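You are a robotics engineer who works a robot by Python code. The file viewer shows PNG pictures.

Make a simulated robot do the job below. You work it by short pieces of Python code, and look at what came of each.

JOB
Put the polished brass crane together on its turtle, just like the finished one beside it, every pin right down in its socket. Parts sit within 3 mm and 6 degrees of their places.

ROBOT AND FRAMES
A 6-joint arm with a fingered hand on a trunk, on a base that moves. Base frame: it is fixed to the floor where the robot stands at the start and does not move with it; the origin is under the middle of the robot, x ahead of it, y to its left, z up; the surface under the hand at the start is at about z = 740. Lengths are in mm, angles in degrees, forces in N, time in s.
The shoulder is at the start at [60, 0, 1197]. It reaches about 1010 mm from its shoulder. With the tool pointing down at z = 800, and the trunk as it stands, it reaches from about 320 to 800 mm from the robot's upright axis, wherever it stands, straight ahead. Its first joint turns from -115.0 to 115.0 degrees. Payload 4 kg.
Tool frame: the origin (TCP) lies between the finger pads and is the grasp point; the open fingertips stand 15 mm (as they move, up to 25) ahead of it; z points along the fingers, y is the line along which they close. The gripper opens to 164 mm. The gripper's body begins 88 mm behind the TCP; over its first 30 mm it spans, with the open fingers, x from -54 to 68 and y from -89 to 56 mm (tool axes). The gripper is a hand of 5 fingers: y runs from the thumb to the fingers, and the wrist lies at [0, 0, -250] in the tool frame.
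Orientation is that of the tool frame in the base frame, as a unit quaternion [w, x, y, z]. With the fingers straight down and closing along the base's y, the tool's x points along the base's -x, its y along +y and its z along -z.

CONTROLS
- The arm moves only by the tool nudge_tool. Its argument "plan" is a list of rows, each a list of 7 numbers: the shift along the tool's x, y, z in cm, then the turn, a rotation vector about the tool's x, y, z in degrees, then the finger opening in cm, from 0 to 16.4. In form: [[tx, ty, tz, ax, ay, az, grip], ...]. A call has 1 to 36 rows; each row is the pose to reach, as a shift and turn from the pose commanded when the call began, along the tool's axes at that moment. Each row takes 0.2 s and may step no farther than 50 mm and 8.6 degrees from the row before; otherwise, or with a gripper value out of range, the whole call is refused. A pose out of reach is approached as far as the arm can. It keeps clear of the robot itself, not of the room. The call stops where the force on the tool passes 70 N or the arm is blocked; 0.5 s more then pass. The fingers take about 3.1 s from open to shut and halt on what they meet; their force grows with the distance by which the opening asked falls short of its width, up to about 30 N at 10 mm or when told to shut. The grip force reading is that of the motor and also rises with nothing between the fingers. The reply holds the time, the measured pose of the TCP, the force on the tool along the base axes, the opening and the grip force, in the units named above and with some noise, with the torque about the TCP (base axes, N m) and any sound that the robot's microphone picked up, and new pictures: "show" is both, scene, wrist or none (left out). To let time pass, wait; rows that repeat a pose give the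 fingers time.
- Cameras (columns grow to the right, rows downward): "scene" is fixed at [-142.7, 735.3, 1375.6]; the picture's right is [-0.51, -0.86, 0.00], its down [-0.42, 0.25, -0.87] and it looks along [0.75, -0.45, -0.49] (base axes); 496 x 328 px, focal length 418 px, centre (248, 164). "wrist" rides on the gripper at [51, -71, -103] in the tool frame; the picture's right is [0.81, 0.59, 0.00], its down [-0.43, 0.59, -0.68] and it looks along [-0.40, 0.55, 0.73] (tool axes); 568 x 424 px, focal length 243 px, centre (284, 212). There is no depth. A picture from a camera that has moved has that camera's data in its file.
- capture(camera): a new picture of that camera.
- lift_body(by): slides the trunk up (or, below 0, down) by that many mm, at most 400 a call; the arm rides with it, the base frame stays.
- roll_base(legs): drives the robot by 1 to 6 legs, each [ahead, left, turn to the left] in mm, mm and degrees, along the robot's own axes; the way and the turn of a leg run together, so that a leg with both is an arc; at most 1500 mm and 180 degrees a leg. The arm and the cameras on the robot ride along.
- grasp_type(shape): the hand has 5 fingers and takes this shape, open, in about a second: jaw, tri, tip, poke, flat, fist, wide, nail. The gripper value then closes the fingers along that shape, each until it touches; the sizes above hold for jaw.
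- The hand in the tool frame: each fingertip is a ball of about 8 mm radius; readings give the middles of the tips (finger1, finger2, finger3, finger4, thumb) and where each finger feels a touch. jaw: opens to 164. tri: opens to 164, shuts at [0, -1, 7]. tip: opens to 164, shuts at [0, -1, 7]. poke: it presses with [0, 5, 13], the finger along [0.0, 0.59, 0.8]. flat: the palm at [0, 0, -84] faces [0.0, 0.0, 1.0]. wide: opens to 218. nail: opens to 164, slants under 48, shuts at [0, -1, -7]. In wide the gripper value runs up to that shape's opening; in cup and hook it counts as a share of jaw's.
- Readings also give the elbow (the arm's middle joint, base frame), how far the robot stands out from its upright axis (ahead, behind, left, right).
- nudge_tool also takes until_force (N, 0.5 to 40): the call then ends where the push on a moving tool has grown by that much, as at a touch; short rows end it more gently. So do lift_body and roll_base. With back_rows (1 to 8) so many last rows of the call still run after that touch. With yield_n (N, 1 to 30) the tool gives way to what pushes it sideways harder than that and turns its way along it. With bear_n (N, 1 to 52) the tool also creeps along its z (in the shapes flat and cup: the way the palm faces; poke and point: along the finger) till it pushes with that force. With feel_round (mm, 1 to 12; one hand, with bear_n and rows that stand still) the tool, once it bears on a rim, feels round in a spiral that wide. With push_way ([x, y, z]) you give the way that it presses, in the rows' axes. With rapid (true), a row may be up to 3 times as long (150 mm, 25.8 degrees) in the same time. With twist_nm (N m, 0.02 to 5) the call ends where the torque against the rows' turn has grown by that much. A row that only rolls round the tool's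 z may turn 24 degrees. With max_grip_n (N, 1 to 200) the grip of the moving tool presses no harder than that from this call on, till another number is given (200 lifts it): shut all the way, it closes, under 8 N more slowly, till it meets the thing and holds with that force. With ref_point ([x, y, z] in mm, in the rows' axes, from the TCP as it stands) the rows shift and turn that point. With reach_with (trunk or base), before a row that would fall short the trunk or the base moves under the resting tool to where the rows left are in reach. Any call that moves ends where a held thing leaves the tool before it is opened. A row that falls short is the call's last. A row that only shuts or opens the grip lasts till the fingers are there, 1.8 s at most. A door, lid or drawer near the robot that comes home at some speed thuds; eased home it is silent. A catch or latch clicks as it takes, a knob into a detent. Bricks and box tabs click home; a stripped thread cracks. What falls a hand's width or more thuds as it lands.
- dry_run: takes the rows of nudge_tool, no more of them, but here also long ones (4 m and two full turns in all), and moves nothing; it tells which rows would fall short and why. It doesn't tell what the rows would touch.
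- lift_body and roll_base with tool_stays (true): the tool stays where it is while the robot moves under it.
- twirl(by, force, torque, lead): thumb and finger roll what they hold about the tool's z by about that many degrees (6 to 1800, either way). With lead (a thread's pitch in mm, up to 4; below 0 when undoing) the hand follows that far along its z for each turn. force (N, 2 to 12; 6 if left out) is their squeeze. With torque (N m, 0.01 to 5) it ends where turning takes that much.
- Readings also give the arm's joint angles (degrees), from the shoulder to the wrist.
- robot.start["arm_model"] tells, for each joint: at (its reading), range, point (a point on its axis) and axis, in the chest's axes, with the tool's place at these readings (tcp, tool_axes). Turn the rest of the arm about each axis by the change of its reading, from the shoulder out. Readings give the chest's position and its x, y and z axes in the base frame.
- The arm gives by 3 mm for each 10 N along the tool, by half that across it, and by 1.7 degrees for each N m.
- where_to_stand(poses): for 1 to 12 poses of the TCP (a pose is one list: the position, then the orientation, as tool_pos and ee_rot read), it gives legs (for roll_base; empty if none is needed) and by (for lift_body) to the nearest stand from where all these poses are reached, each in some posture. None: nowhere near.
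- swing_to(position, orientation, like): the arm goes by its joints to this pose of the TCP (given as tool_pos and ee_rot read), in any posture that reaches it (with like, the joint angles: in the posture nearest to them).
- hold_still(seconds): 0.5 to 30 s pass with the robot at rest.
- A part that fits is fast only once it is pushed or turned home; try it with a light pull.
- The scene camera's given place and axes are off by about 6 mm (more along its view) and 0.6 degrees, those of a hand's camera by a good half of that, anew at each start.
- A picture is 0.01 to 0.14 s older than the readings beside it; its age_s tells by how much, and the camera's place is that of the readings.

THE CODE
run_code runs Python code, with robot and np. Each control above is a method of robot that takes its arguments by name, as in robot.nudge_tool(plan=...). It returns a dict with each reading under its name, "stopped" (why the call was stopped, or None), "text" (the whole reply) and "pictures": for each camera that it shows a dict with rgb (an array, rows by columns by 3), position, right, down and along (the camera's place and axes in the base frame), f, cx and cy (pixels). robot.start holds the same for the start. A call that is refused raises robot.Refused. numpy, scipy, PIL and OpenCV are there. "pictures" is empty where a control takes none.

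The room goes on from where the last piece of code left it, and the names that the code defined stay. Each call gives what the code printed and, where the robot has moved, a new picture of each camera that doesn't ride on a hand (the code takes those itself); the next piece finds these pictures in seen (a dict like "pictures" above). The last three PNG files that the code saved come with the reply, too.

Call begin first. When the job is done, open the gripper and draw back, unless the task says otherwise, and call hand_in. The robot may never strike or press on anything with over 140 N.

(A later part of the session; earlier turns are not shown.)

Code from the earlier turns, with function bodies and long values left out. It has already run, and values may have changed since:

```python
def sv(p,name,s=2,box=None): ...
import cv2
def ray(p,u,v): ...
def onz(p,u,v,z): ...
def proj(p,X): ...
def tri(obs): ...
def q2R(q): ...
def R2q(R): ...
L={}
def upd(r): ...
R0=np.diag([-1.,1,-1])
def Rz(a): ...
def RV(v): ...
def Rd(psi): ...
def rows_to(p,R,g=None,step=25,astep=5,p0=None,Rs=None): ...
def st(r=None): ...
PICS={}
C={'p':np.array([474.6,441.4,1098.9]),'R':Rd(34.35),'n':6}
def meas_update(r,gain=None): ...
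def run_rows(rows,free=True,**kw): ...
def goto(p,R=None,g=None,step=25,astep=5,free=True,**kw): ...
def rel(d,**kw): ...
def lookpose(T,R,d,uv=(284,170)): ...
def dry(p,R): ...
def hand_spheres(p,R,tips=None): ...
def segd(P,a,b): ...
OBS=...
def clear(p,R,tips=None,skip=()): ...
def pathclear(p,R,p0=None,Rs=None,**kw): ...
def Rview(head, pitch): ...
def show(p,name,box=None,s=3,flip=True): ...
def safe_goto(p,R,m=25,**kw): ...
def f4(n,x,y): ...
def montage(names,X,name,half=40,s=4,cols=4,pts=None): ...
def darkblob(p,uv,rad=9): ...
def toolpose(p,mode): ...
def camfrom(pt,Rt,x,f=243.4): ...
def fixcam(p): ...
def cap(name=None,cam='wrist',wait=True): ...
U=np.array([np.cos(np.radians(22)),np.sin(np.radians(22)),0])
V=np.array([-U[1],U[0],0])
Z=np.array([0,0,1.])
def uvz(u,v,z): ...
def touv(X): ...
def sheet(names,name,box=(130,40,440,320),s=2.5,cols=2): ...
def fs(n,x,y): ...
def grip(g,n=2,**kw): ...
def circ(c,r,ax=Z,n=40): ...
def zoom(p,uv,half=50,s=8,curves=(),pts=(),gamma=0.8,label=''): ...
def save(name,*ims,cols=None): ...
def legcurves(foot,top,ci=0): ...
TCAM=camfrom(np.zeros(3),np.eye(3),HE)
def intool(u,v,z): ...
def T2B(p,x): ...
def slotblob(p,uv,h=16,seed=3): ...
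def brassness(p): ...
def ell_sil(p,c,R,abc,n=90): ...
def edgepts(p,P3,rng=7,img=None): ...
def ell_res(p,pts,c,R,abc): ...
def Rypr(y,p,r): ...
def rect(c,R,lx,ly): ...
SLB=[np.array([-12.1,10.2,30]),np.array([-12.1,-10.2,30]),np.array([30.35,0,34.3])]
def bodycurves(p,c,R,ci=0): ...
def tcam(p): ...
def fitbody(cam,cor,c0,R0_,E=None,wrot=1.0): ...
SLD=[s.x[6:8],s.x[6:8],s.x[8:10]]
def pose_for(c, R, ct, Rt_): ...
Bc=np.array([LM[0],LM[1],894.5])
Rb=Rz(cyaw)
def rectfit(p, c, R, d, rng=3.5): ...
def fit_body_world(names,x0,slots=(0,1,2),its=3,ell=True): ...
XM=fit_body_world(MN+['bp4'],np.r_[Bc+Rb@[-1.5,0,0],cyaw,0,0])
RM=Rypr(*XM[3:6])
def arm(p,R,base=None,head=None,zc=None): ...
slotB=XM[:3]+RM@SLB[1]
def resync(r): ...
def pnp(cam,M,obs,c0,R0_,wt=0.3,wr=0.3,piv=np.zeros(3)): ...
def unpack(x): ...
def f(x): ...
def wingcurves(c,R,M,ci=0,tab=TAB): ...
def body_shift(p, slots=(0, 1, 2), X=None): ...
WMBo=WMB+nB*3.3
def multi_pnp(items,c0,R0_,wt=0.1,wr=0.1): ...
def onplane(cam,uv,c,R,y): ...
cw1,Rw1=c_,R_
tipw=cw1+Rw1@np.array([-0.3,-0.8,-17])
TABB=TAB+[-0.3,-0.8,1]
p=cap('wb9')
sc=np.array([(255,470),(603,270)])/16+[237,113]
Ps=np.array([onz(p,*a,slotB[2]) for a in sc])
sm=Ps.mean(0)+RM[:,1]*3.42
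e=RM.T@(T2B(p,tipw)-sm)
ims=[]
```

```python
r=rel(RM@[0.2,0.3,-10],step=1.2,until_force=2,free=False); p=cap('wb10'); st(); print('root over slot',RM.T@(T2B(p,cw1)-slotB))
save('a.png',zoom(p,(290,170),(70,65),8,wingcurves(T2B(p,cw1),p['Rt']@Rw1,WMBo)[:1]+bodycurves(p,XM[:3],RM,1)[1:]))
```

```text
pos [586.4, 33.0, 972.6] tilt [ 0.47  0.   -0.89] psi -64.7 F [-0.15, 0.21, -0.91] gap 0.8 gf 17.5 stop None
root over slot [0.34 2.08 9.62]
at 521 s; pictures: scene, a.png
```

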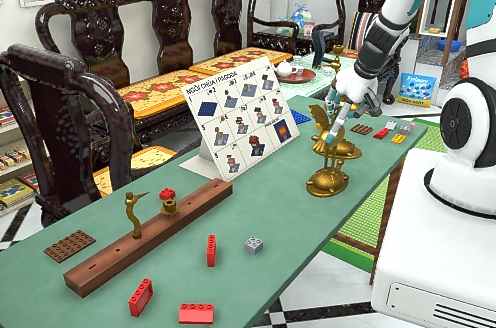

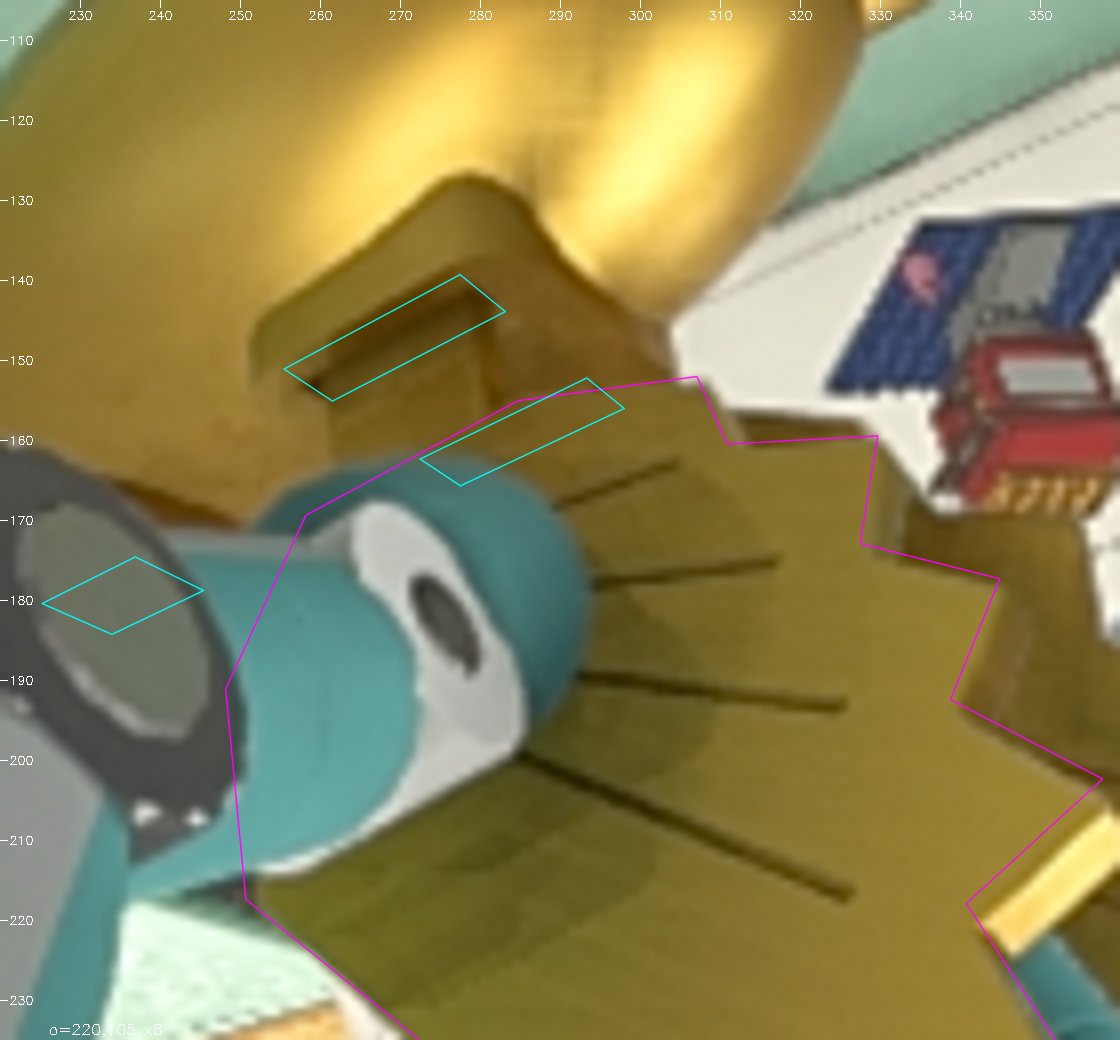

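```python
r=rel(RM@[0,-0.4,-14],step=1.2,until_force=3.5,free=False); p=cap('wb11'); st(); h=RM.T@(T2B(p,cw1)-slotB); print('root over slot',h)
if h[2]<1.5:
    rel(-RM[:,2]*1.2,step=0.6,free=False); upd(robot.hold_still(seconds=0.5)); st()
    rel(RM[:,2]*0.8,step=0.4,free=False); upd(robot.hold_still(seconds=0.5)); st()
    grip(1.2,2); grip(2.8,2); p1=cap('wb12'); st(); print(L['r'].get('touch'))
    rel(RV(-V*24)@Z*65,step=8,until_force=3); p2=cap('wb13'); st()
    save('a.png',*[zoom(q,proj(q,slotB+RM@[-15,-12,30]),(75,65),5,wingcurves(slotB,RM,WMBo)[:1]+bodycurves(q,XM[:3],RM,1)[1:]) for q in(p1,p2)])
```

```text
[resync] stopped in row 11: the force on the tool changed by as much as was asked; the commanded pose now lies on the row's line, as far along as the tool got [1.   1.1  1.91]
pos [587.2, 32.8, 961.2] tilt [ 0.47  0.   -0.89] psi -64.7 F [-0.14, 0.32, -0.24] gap 0.9 gf 17.7 stop None
root over slot [ 0.05  3.15 -1.7 ]
pos [586.6, 32.4, 961.7] tilt [ 0.47  0.   -0.88] psi -64.6 F [-0.89, 0.28, 3.7] gap 0.9 gf 18.3 stop None
pos [586.6, 32.4, 961.7] tilt [ 0.47  0.   -0.88] psi -64.6 F [-1.11, 0.16, 3.4] gap 1.1 gf 17.7 stop None
pos [587.6, 32.5, 961.1] tilt [ 0.47  0.   -0.88] psi -64.6 F [-0.06, 0.15, -0.12] gap 28.5 gf 0.1 stop None
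None
pos [561.1, 22.3, 1021.0] tilt [ 0.47  0.01 -0.88] psi -64.6 F [-0.23, 0.46, 0.37] gap 28.5 gf 0.1 stop None
at 535 s; pictures: scene, a.png
```

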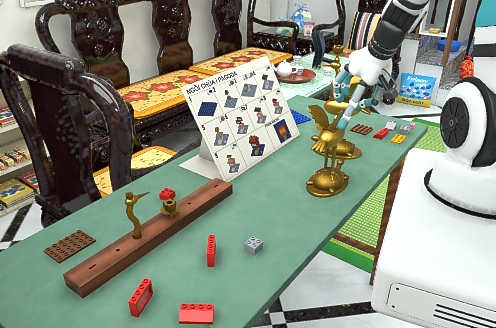

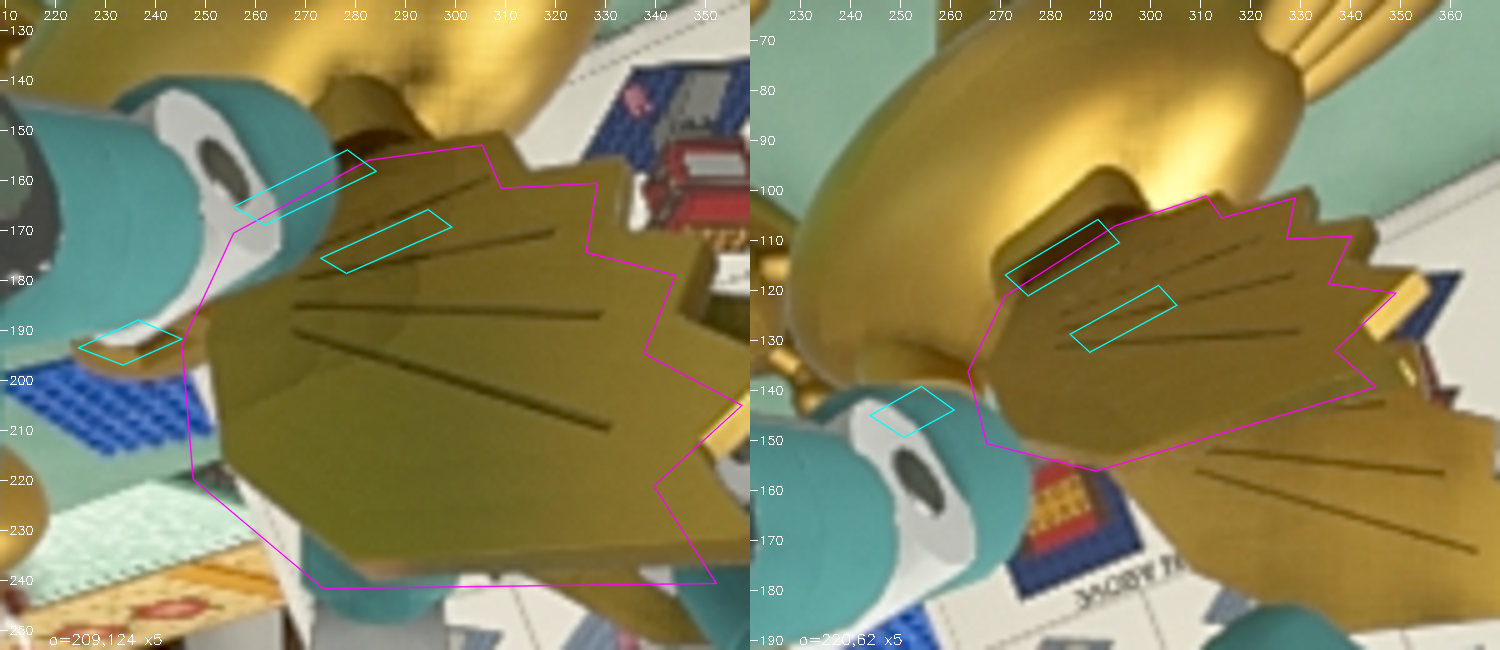

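```python
OBS['mywB']=(slotB+RM@[-5,-8,22],slotB+RM@[-35,-25,58],24); del OBS['wB']
rel([0,0,45],step=12); safe_goto(C['p']+[20,10,10],Rd(-68),m=15); resync(robot.lift_body(by=30)); grip(16.4,3)
i=0; T=XM[:3]+Z*45
for head,pitch,d,uv in [(-14,0,245,(284,140)),(22,25,280,(284,180)),(60,0,245,(284,140)),(112,0,245,(284,140)),(-68,0,245,(284,140))]:
    R=Rview(head,pitch); p=lookpose(T,R,d,uv)
    try:
        safe_goto(p,R,m=15); cap('n%d'%i); print(i,p)
    except Exception as e: print(i,p,str(e)[:100])
    i+=1
NN=[n for n in PICS if n.startswith('n')]
save('a.png',*[zoom(PICS[n],proj(PICS[n],T+RM@[-10,0,0]),(75,70),4,bodycurves(PICS[n],XM[:3],RM,1),label=n) for n in NN],cols=3)
```

```text
0 [ 599.18   19.63 1056.86]
1 [ 507.82  -30.16 1023.14]
2 [ 608.68   -2.92 1056.86]
3 [ 626.45   -4.21 1056.86]
4 [ 611.32   33.53 1056.86]
at 561 s; pictures: scene, a.png
```

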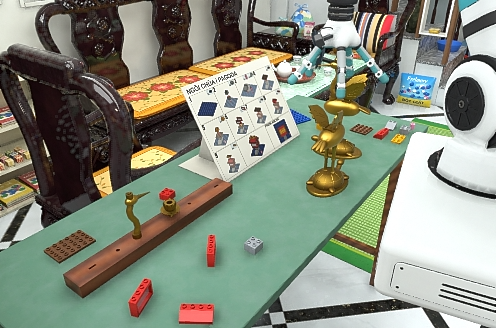

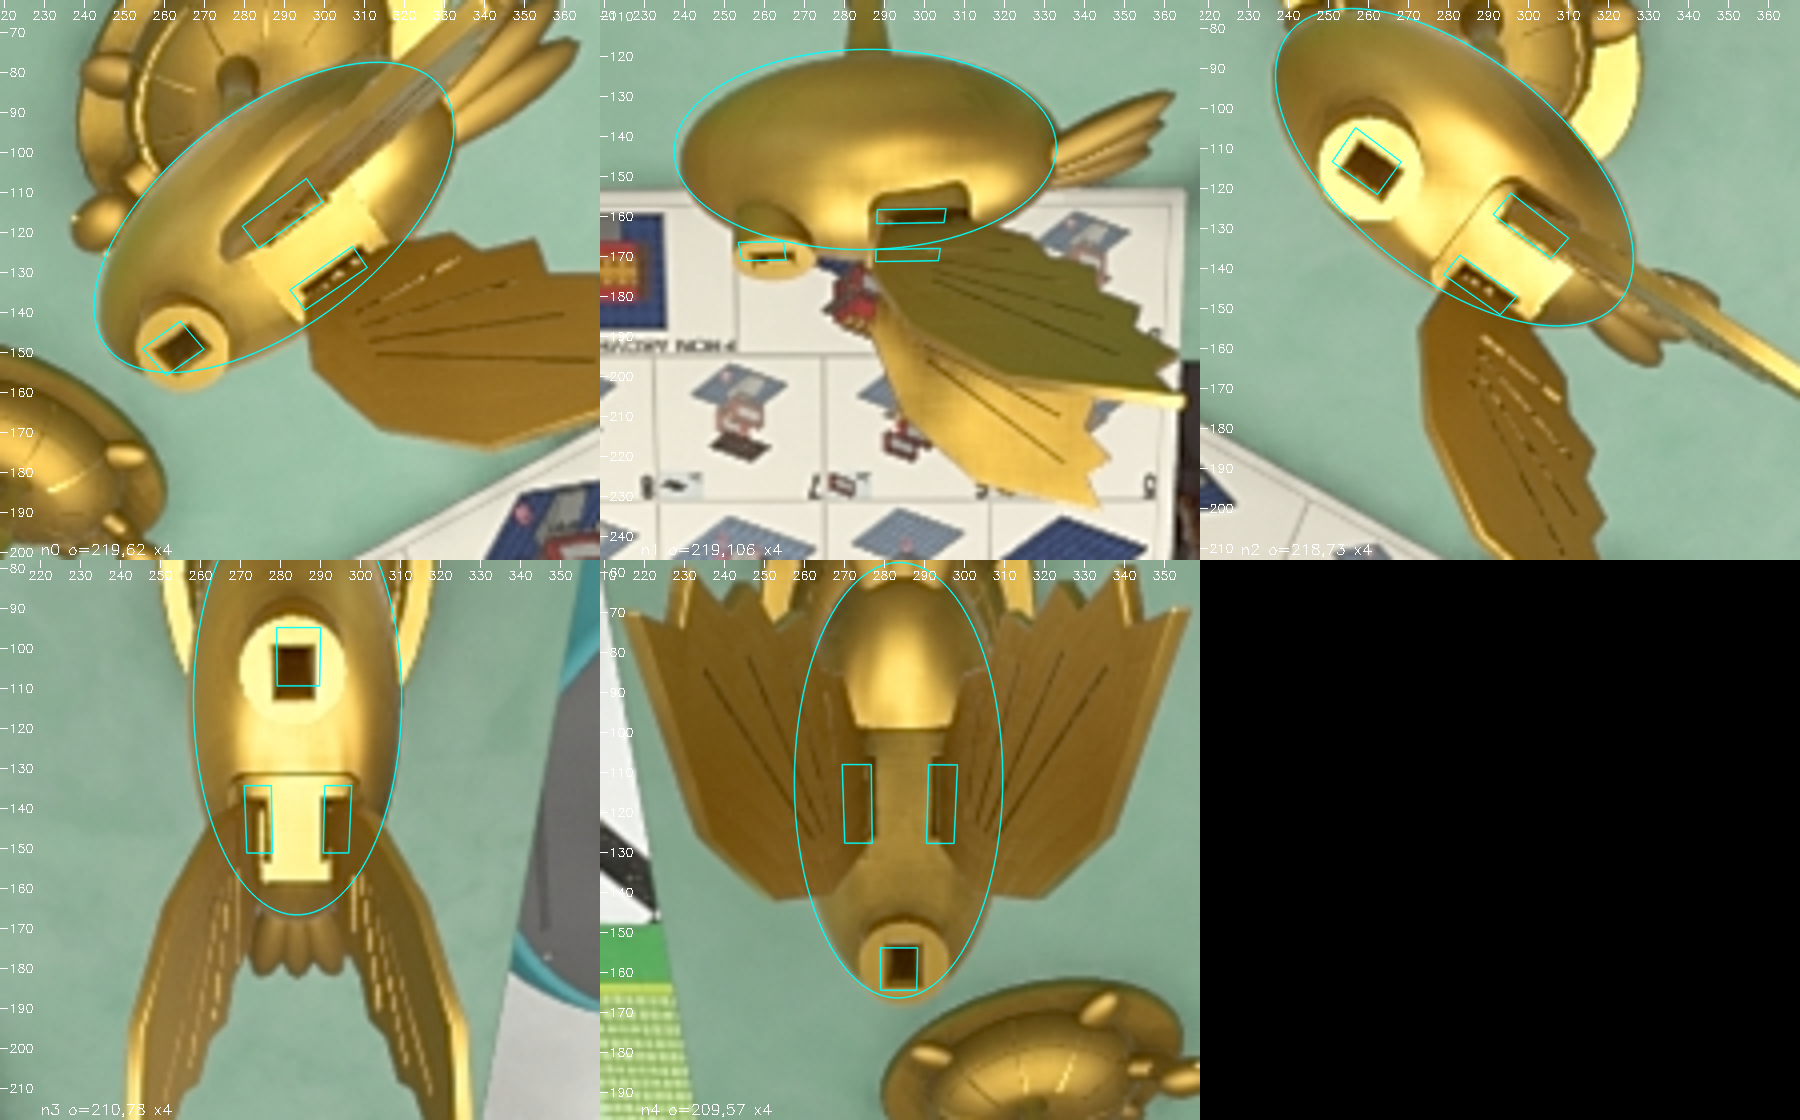

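```python
x0=XM.copy(); x0[:3]+=RM@[-1.2,0.5,0]; x0[4]-=0.6
XM2=fit_body_world(NN,x0,slots=(2,)); RM2=Rypr(*XM2[3:6]); print(Rb.T@(XM2[:3]-Bc)); NS=XM2[:3]+RM2@SLB[2]; print(NS,touv(NS))
o=[(PICS['n0'],219+177/4,62+352/4),(PICS['n1'],219+175/4,106+259/4),(PICS['n2'],218+172/4,73+167/4),(PICS['n3'],210+294/4,78+113/4),(PICS['n4'],209+303/4,57+406/4)]
X,e=tri(o); print(X,e)
safe_goto(uvz(680,50,1080),Rview(0,0),m=15)
for i,(head,pitch,T,d,uv) in enumerate([(22,22,uvz(796,290,835),250,(284,180)),(-40,10,uvz(796,290,835),250,(284,170)),(85,5,uvz(796,290,835),260,(284,160))]):
    R=Rview(head,pitch); p=lookpose(T,R,d,uv)
    try:
        if i==0: safe_goto(p+Z*60,R,m=15)
        safe_goto(p,R,m=15); cap('nk%d'%i); print(i,p)
    except Exception as e: print(i,p,str(e)[:100])
NK=[n for n in PICS if n.startswith('nk')]
save('a.png',*[zoom(PICS[n],proj(PICS[n],T),(55,75),6,label=n) for n in NK],cols=3)
```

```text
[619.15  16.32 896.39 -66.81  -2.27   0.15] med 0.5269414241549923 16 246
[-3.29  1.44  1.89]
[630.48 -10.34 931.87] [ 580.69 -245.77  931.87]
[629.89 -10.65 932.07] [array([ 0.9, -0.5]), array([-1.2, -0.1]), array([0.2, 1.5]), array([ 0.5, -0.6]), array([-0.5,  0. ])]
0 [545.85 533.37 907.79]
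1 [579.07 609.38 931.89]
2 [624.56 512.36 951.3 ]
at 580 s; pictures: scene, a.png
```

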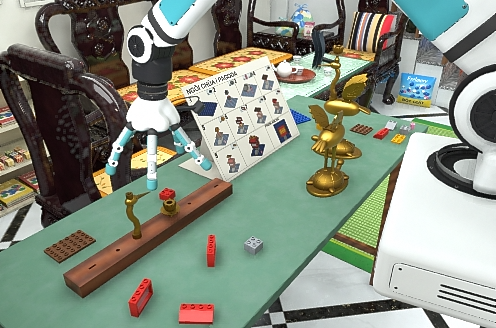

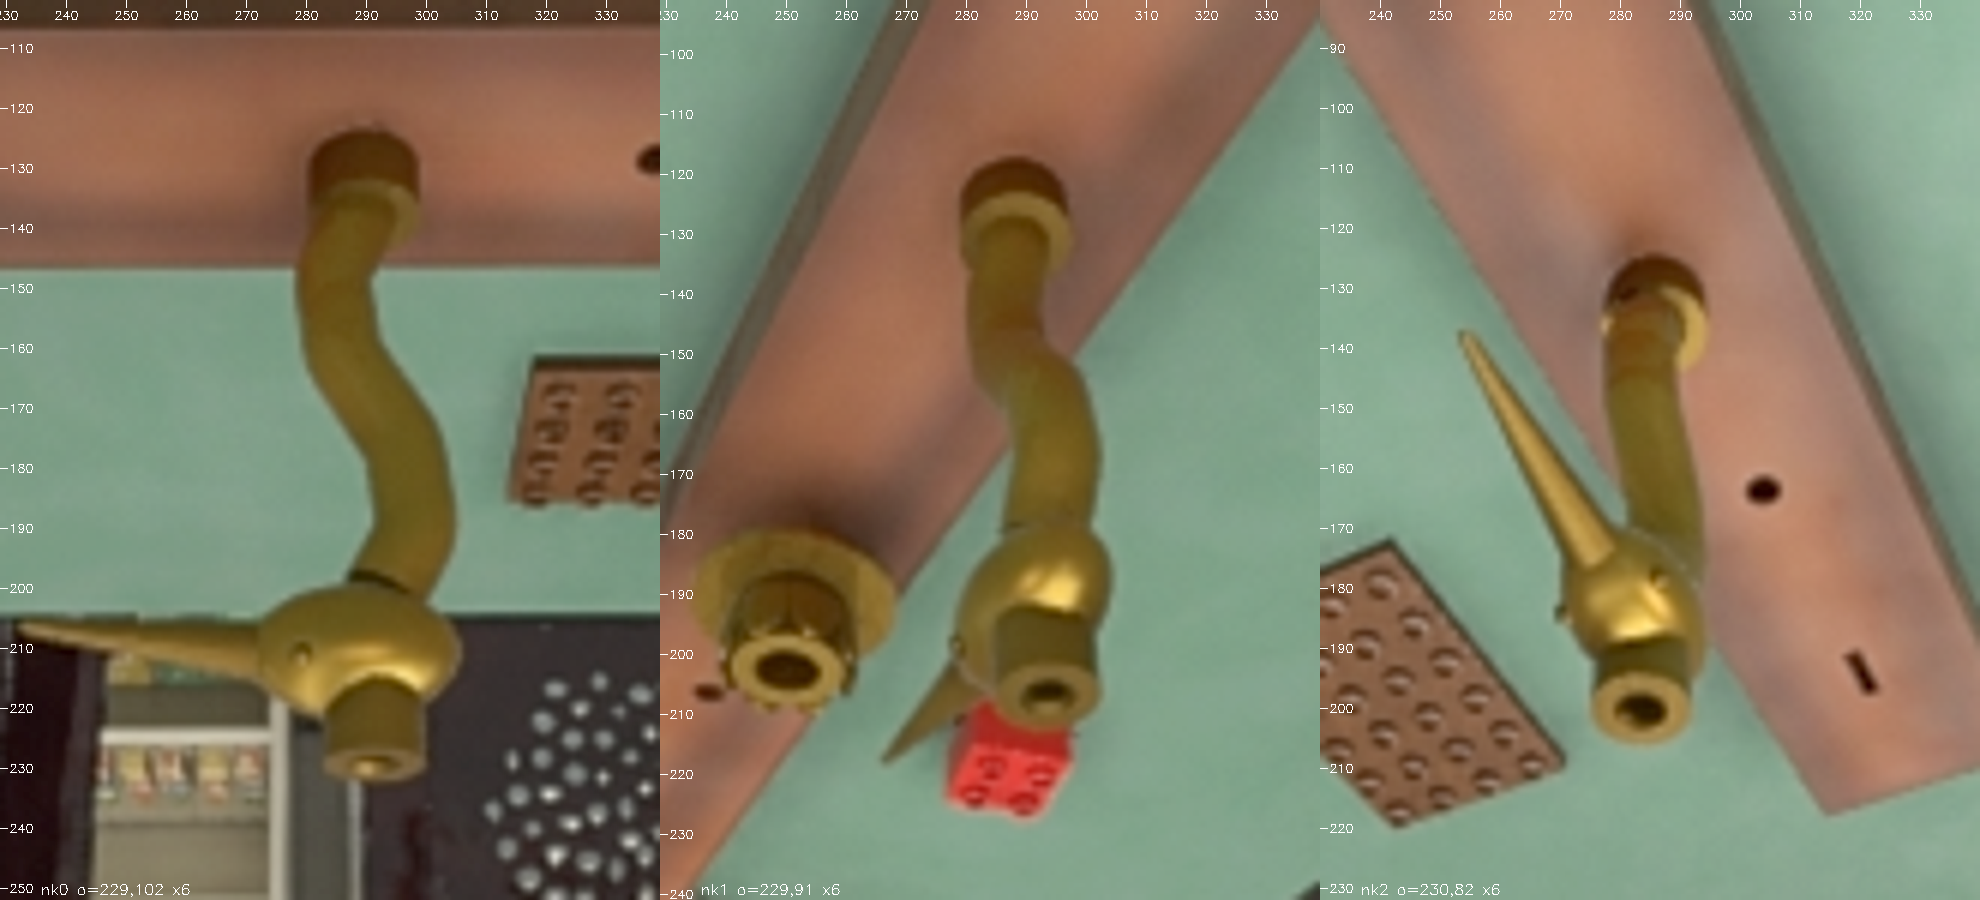

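```python
def fk(a,b,c): return [(PICS['nk0'],229+a[0]/6,102+a[1]/6),(PICS['nk1'],229+(b[0]-660)/6,91+b[1]/6),(PICS['nk2'],230+(c[0]-1320)/6,82+c[1]/6)]
NP={}
for k,o in dict(top=fk((374,765),(1047,694),(1641,708)),beak=fk((17,627),(883,763),(1462,332)),ctop=fk((365,211),(1017,232),(1654,329)),cbot=fk((363,163),(1014,196),(1655,298)),head=fk((358,652),(1033,603),(1633,603))).items():
    NP[k],e=tri(o); print(k,NP[k],touv(NP[k]),np.abs(e).max())
d=NP['beak']-NP['top']; nyaw=np.degrees(np.arctan2(d[1],d[0])); print(nyaw)
def neckcurves(c,R,ci=0):
    ax=R[:,2]; return [(circ(c,9.8,ax),ci),(circ(c+ax*12,9.8,ax),ci),(circ(c+ax*118.5,7,ax),ci),(circ(c+ax*118.5,3.5,ax),ci),(circ(c+ax*106,7,ax),ci),(np.array([c+R@[55,0,93.5],c+R@[20,0,97]]),ci)]
Nc=NP['cbot'].copy(); Nc[2]=772
save('a.png',*[zoom(PICS[n],proj(PICS[n],T),(55,75),6,neckcurves(Nc,Rz(nyaw)),label=n) for n in NK],cols=3)
```

```text
top [631.36 575.19 889.93] [800.86 296.8  889.93] 0.3
beak [651.69 522.65 866.63] [800.02 240.47 866.63] 0.7
ctop [628.31 574.73 781.91] [797.86 297.52 781.91] 0.5
cbot [628.02 574.45 770.48] [797.48 297.36 770.48] 0.5
head [632.32 572.47 870.04] [800.73 293.91 870.04] 1.1
-68.85081973171403
at 580 s; pictures: a.png
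```

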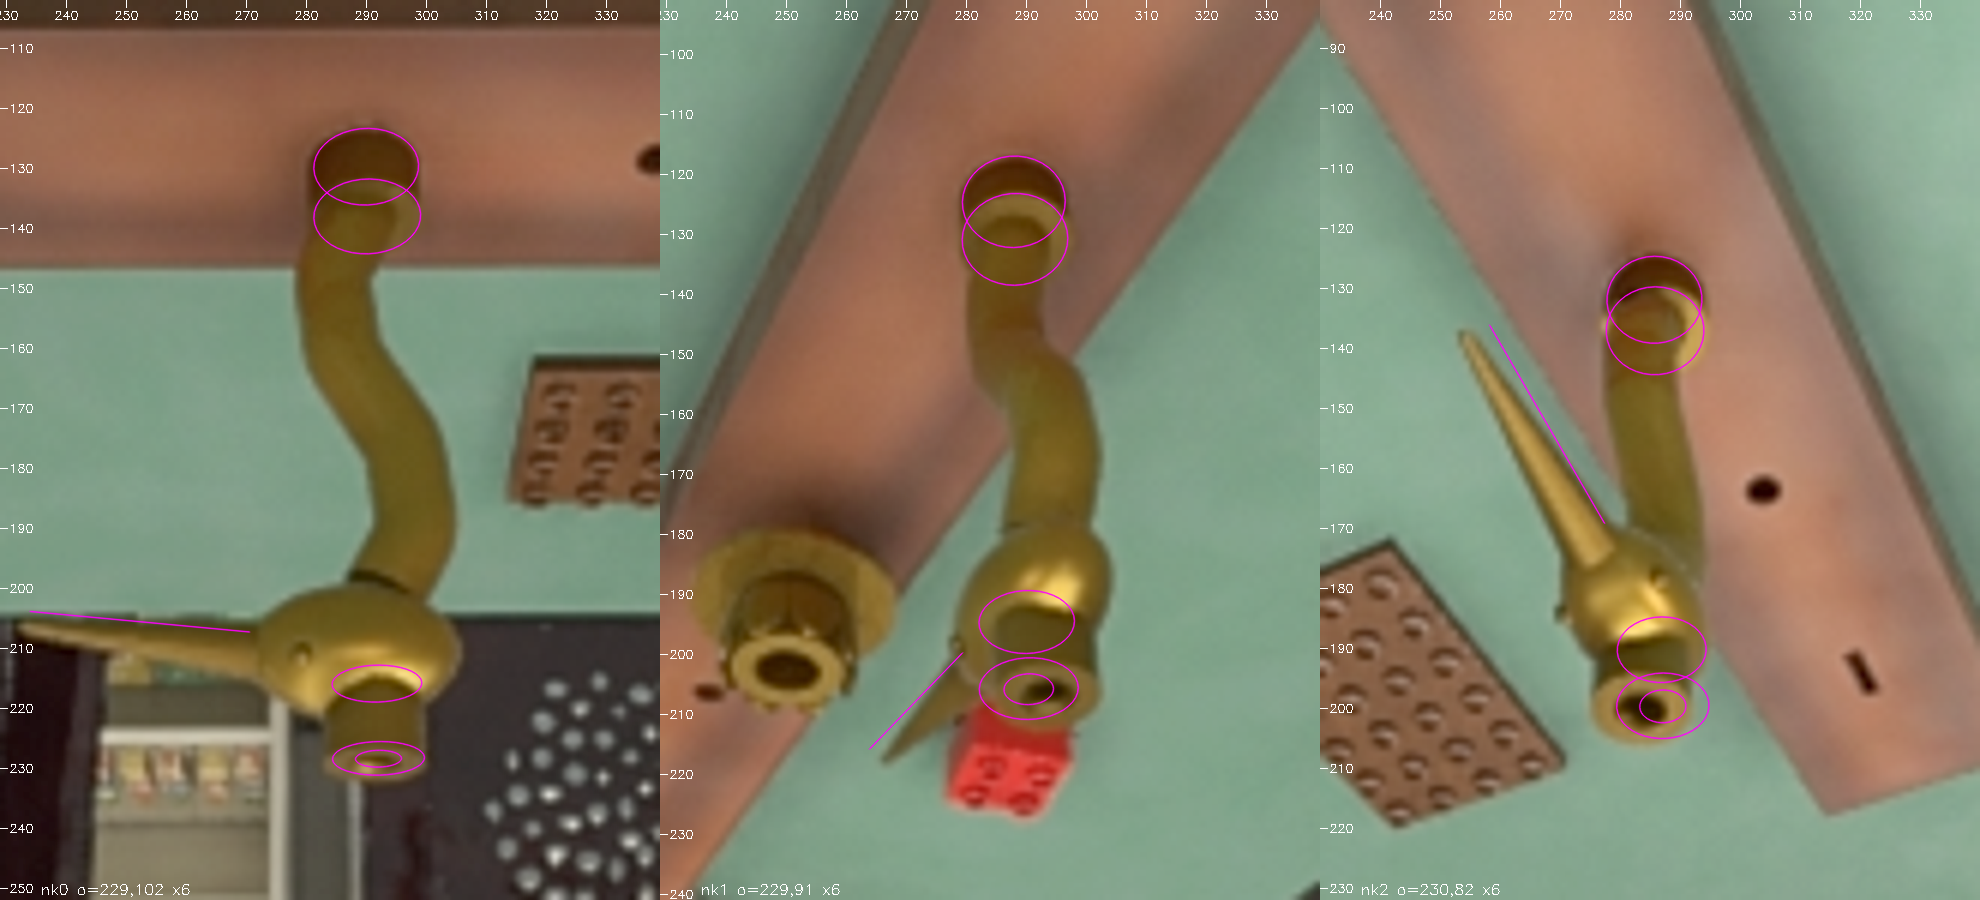

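```python
ax=NP['top']-NP['cbot']; ax/=np.linalg.norm(ax); xn=Rz(nyaw)[:,0]; xn=xn-ax*(ax@xn); xn/=np.linalg.norm(xn); Rn=np.array([xn,np.cross(ax,xn),ax]).T
Nc=NP['cbot']+ax*1.0
NM={k:Rn.T@(v-Nc) for k,v in NP.items()}; print(NM)
def neckcurves(c,R,ci=0):
    ax=R[:,2]; return [(circ(c,10,ax),ci),(circ(c+ax*11.5,10,ax),ci),(circ(c+R@NM['top'],7.5,ax),ci),(circ(c+R@NM['top'],3.6,ax),ci),(np.array([c+R@NM['beak'],c+R@[20,0,98]]),ci)]
Rgn=Rn@R0; pgn=NP['head']+Rn@[-0.8,0.7,6.3]
grip(4.5,3); safe_goto(pgn+Z*90,Rgn,m=10); goto(pgn+Z*45,Rgn,step=10,until_force=3); p0=cap('nk3')
goto(pgn,Rgn,step=6,until_force=3); p=cap('nk4'); st(); print(L['r'].get('touch'))
save('a.png',zoom(p0,(275,165),(70,75),5,neckcurves(Nc,Rn)),zoom(p,(275,185),(70,75),5,neckcurves(Nc,Rn),pts=[T2B(p,[0,0,6.5])]))
```

```text
{'top': array([ -0. ,   0. , 118.5]), 'beak': array([56.44,  0.66, 95.45]), 'ctop': array([-0.21,  0.05, 10.43]), 'cbot': array([-0.,  0., -1.]), 'head': array([ 2.98,  0.48, 98.63])}
pos [634.5, 572.7, 876.8] tilt [-0.03 -0.01 -1.  ] psi -68.8 F [-0.12, 0.0, -0.13] gap 45.7 gf 0.0 stop None
None
at 593 s; pictures: scene, a.png
```

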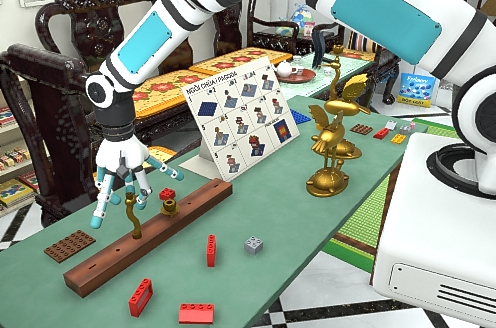

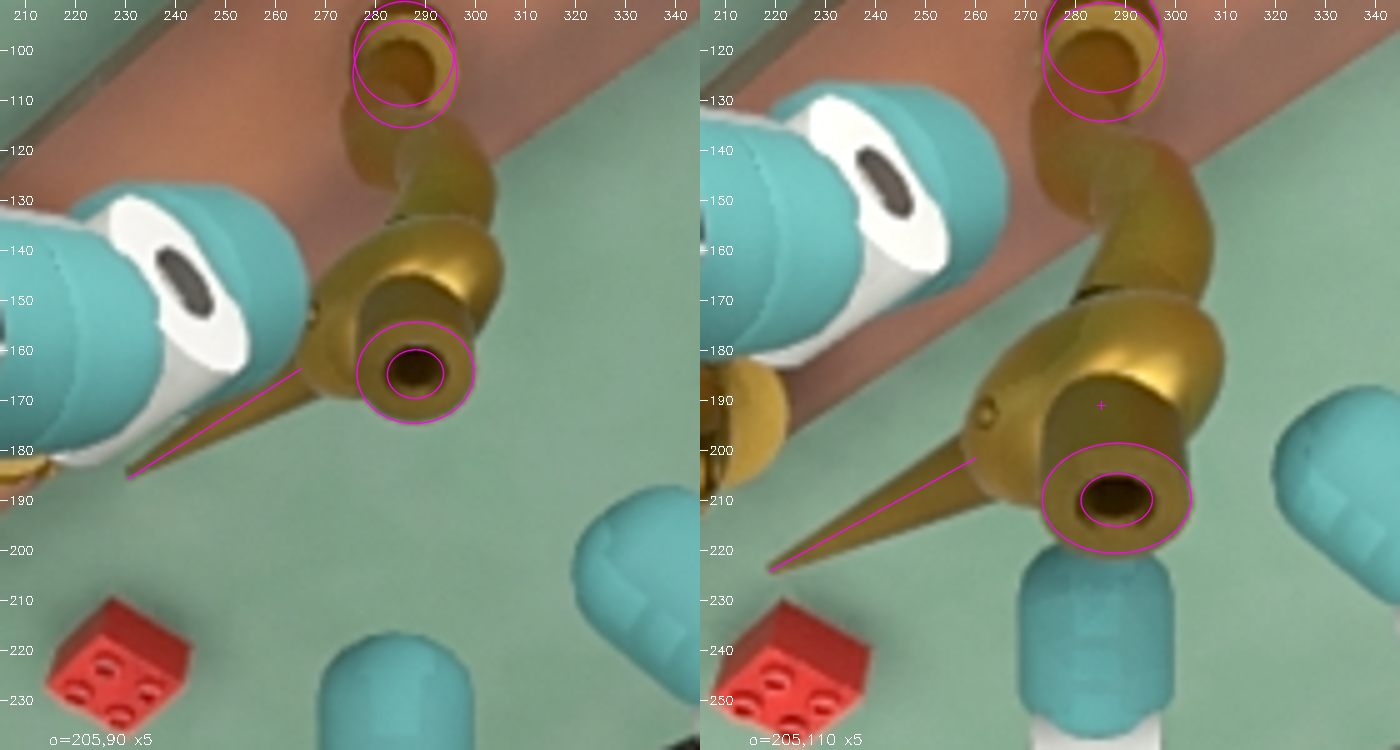

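```python
cn0=p['Rt'].T@(Nc-p['pt']); Rn0=p['Rt'].T@Rn
grip(2.8,2); r=grip(0.0,3,max_grip_n=16); p1=cap('nk5'); st(); print(L['r'].get('touch'))
F=np.array(L['r']['mean force'])
if np.linalg.norm(F)<5:
    rel(ax*8,step=2,until_force=5); st(); rel(ax*30,step=4,until_force=5); upd(robot.hold_still(seconds=1)); p2=cap('nk6'); st(); print(L['r'].get('touch'))
    save('a.png',*[zoom(tcam(q),(265,165),(55,70),7,neckcurves(cn0,Rn0)) for q in(p1,p2)])
    Ssc=cap(cam='scene',wait=False); save('b.png',zoom(Ssc,(136,220),(25,30),12))
```

```text
pos [633.8, 573.0, 878.0] tilt [-0.03 -0.01 -1.  ] psi -68.8 F [-0.29, -0.21, -0.27] gap 19.1 gf 15.9 stop None
[None, [5.0, 4.7, 4.9], [-5.5, 5.1, 5.3], None, [-0.9, -15.9, 5.2]]
pos [633.1, 572.9, 884.8] tilt [-0.03 -0.01 -1.  ] psi -68.8 F [-0.3, 0.3, -1.8] gap 18.8 gf 16.1 stop None
pos [633.0, 573.9, 913.8] tilt [-0.03 -0.01 -1.  ] psi -68.8 F [0.11, -0.1, -2.01] gap 18.7 gf 16.2 stop None
[None, [4.8, 4.0, 4.9], [-5.8, 3.6, 5.3], None, [0.5, -16.0, 4.4]]
at 603 s; pictures: scene, a.png, b.png
```

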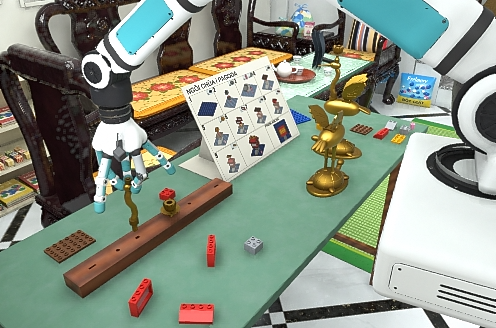

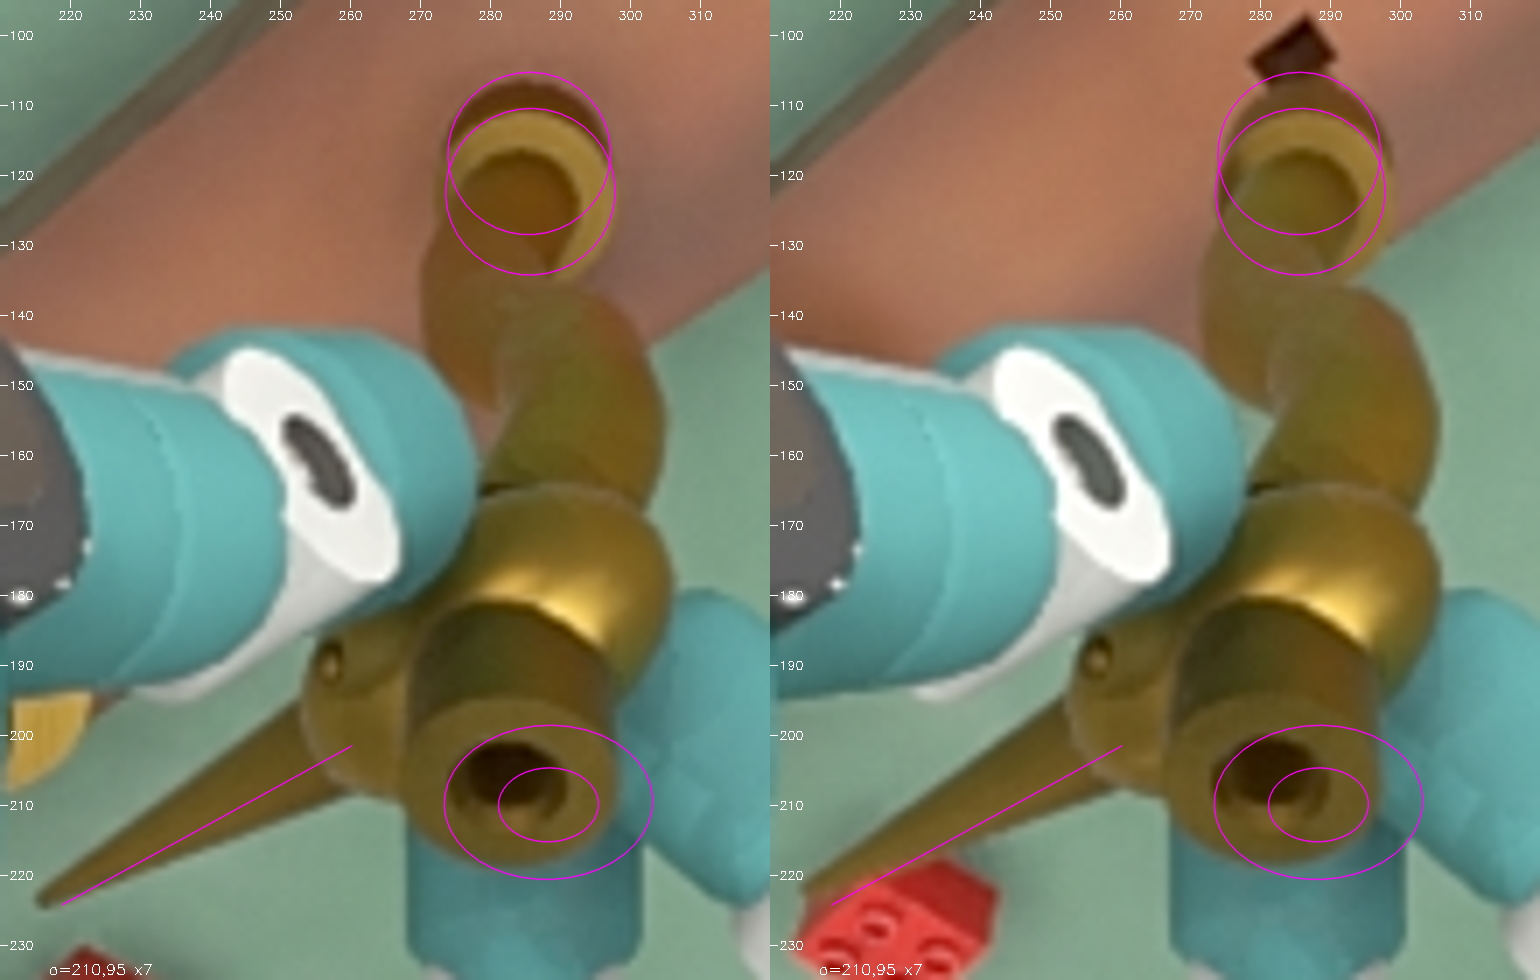

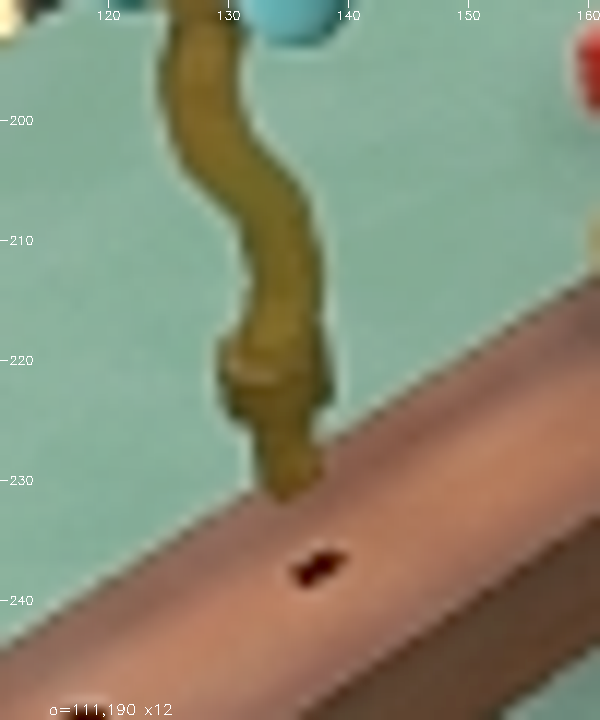

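```python
NMa=np.array([NM['top'],NM['beak'],[0,0,11.5]])
def npnp(top,beak,ctop):
    return pnp(TCAM,NMa,{0:np.array(top),1:np.array(beak),2:np.array(ctop)},cn0,Rn0,wt=np.array([0.05,0.05,1.5]),wr=0.03,piv=np.array([2,0,99.]))
cn1,Rn1=npnp((281.9,206.3),(214.3,222.3),(286.6,122.8))
NS=np.array([630.2,-10.5,931.3]); RM2=Rypr(-67.7,-1.9,0)
pn,Rpn=pose_for(NS+RM2[:,2]*48,RM2,cn1,Rn1); print(pn,arm(pn,Rpn),clear(pn-Z*48,Rpn))
goto(C['p']+Z*80-U*20,step=12); goto(uvz(700,100,1150),step=20); goto([pn[0],pn[1],1150],Rpn,step=15); goto(pn,Rpn,step=8,until_force=3); upd(robot.hold_still(seconds=2)); p=cap('nk7'); st()
save('a.png',zoom(p,(265,160),(60,75),8,neckcurves(T2B(p,cn1),p['Rt']@Rn1)+[(rect(NS,RM2,*SLD[2]),1)]))
```

```text
pnp [-0.84 -3.29 -0.19  2.35  0.73  0.05] rms 0.3773704587360872
[ 633.95   -5.61 1084.28] (577, 61) ('mywB', 16)
pos [633.6, -6.5, 1084.4] tilt [-0.02 -0.06 -1.  ] psi -67.9 F [-0.11, 0.15, -2.12] gap 18.9 gf 16.2 stop None
at 620 s; pictures: scene, a.png
```

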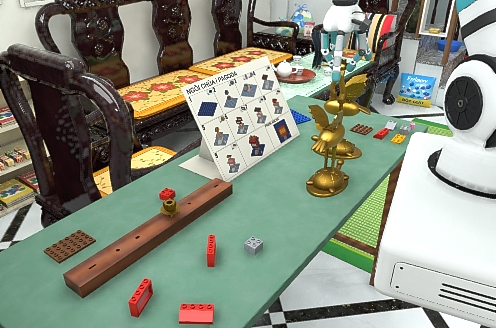

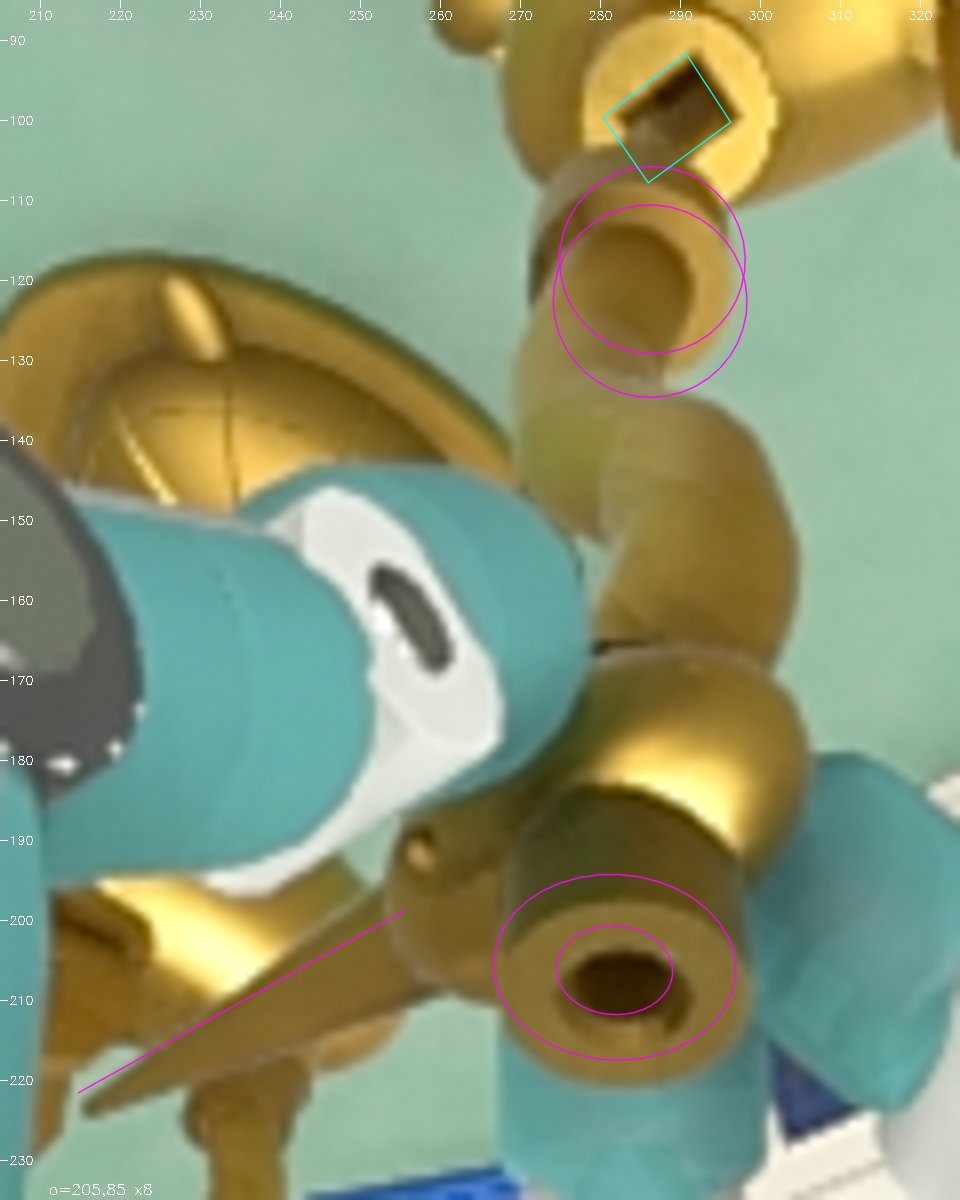

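```python
def track(ref,q,box,rng=7,mask=None):
    S=4; u0,v0,u1,v1=box
    a=cv2.resize(ref['rgb'][v0:v1,u0:u1].astype(np.float32),None,fx=S,fy=S,interpolation=cv2.INTER_CUBIC)
    b=cv2.resize(q['rgb'][v0-rng:v1+rng,u0-rng:u1+rng].astype(np.float32),None,fx=S,fy=S,interpolation=cv2.INTER_CUBIC)
    m=cv2.matchTemplate(b,a,cv2.TM_CCOEFF_NORMED); _,mx,_,loc=cv2.minMaxLoc(m); return np.array(loc)/S-rng,round(mx,2)
for i in range(6):
    upd(robot.hold_still(seconds=0.5+0.11*i)); q=cap(wait=False); print(track(p,q,(275,107,294,126)),track(p,q,(272,200,294,218)),track(p,q,(280,88,300,100)))
cn1,Rn1=npnp((283.2,209.3),(215,223.8),(284.2,120.0))
Rw_=p['Rt']@Rn1; print('neck axis in body frame',RM2.T@Rw_[:,2],'yaw',np.degrees(np.arctan2(Rw_[1,0],Rw_[0,0])),'world axis',touv(Rw_[:,2]))
sc=np.array([(696,47),(742,117),(612,112)])/8+[205,85]; Ps=np.array([onz(p,*a,NS[2]) for a in sc]); print((Ps-NS)@RM2); sm=(Ps[1]+Ps[2])/2
tipn=cn1+Rn1@[0,0,-19]; print('tip-socket',RM2.T@(T2B(p,tipn)-sm))
```

```text
(array([ 0.  , -0.25]), 0.99) (array([0., 0.]), 1.0) (array([0., 0.]), 1.0)
(array([-0.25,  0.  ]), 0.99) (array([0., 0.]), 1.0) (array([0., 0.]), 1.0)
(array([-0.25,  0.  ]), 0.97) (array([0., 0.]), 1.0) (array([0., 0.]), 1.0)
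(array([0.5, 1. ]), 0.95) (array([-0.25, -0.75]), 0.99) (array([0., 0.]), 1.0)
(array([0.25, 0.75]), 0.96) (array([-0.25, -0.5 ]), 0.99) (array([0., 0.]), 1.0)
(array([0.25, 0.75]), 0.96) (array([-0.25, -0.5 ]), 0.99) (array([0., 0.]), 1.0)
pnp [-1.41 -2.22 -0.22 -0.33  0.91  0.32] rms 0.5129840937006758
neck axis in body frame [0.   0.05 1.  ] yaw -67.50840325612624 world axis [0.05 0.03 1.  ]
[[-7.86 -4.91  0.26]
 [-7.93  5.15  0.26]
 [ 5.13 -4.7  -0.17]]
tip-socket [ 2.42 -4.99 29.14]
at 625 s; pictures: scene
```

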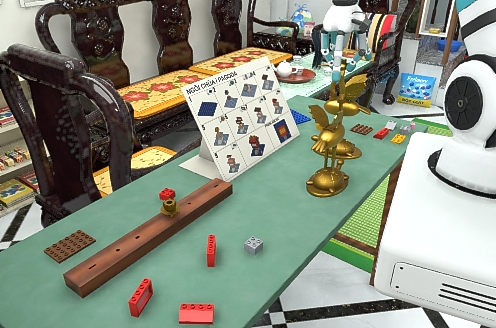

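```python
cn1,Rn1=npnp((283.1,209.0),(215,223.8),(284.3,120.4)); tipn=cn1+Rn1@[0,0,-19]
off=C['p']-p['pt']; RN_=Rypr(-67.7,-1.4,0)
pn,Rpn=pose_for(sm+Z*10,RN_,tipn,Rn1)
goto(pn+off,Rpn,step=4,astep=1,until_force=2,free=False); upd(robot.hold_still(seconds=3)); q=cap('nk8'); st()
print(track(p,q,(275,107,294,126)),track(p,q,(272,200,294,218)))
PIN=lambda c,R:(rect(c+R@[0,0,-19],R,10,7),2)
save('a.png',zoom(q,(285,112),(28,28),16,neckcurves(T2B(q,cn1),q['Rt']@Rn1)+[(rect(sm,RM2,*SLD[2]),1),PIN(T2B(q,cn1),q['Rt']@Rn1)]))
save('b.png',zoom(q,(260,200),(55,35),10,neckcurves(T2B(q,cn1),q['Rt']@Rn1)))
```

```text
pnp [-1.38 -2.31 -0.21 -0.06  0.8   0.39] rms 0.4844873837746756
pos [632.6, -5.3, 1065.0] tilt [ 0.02 -0.04 -1.  ] psi -68.0 F [-0.3, -0.48, -1.92] gap 18.4 gf 16.4 stop None
(array([0.  , 1.25]), 0.96) (array([ 0.  , -0.75]), 0.99)
at 630 s; pictures: scene, a.png, b.png
```

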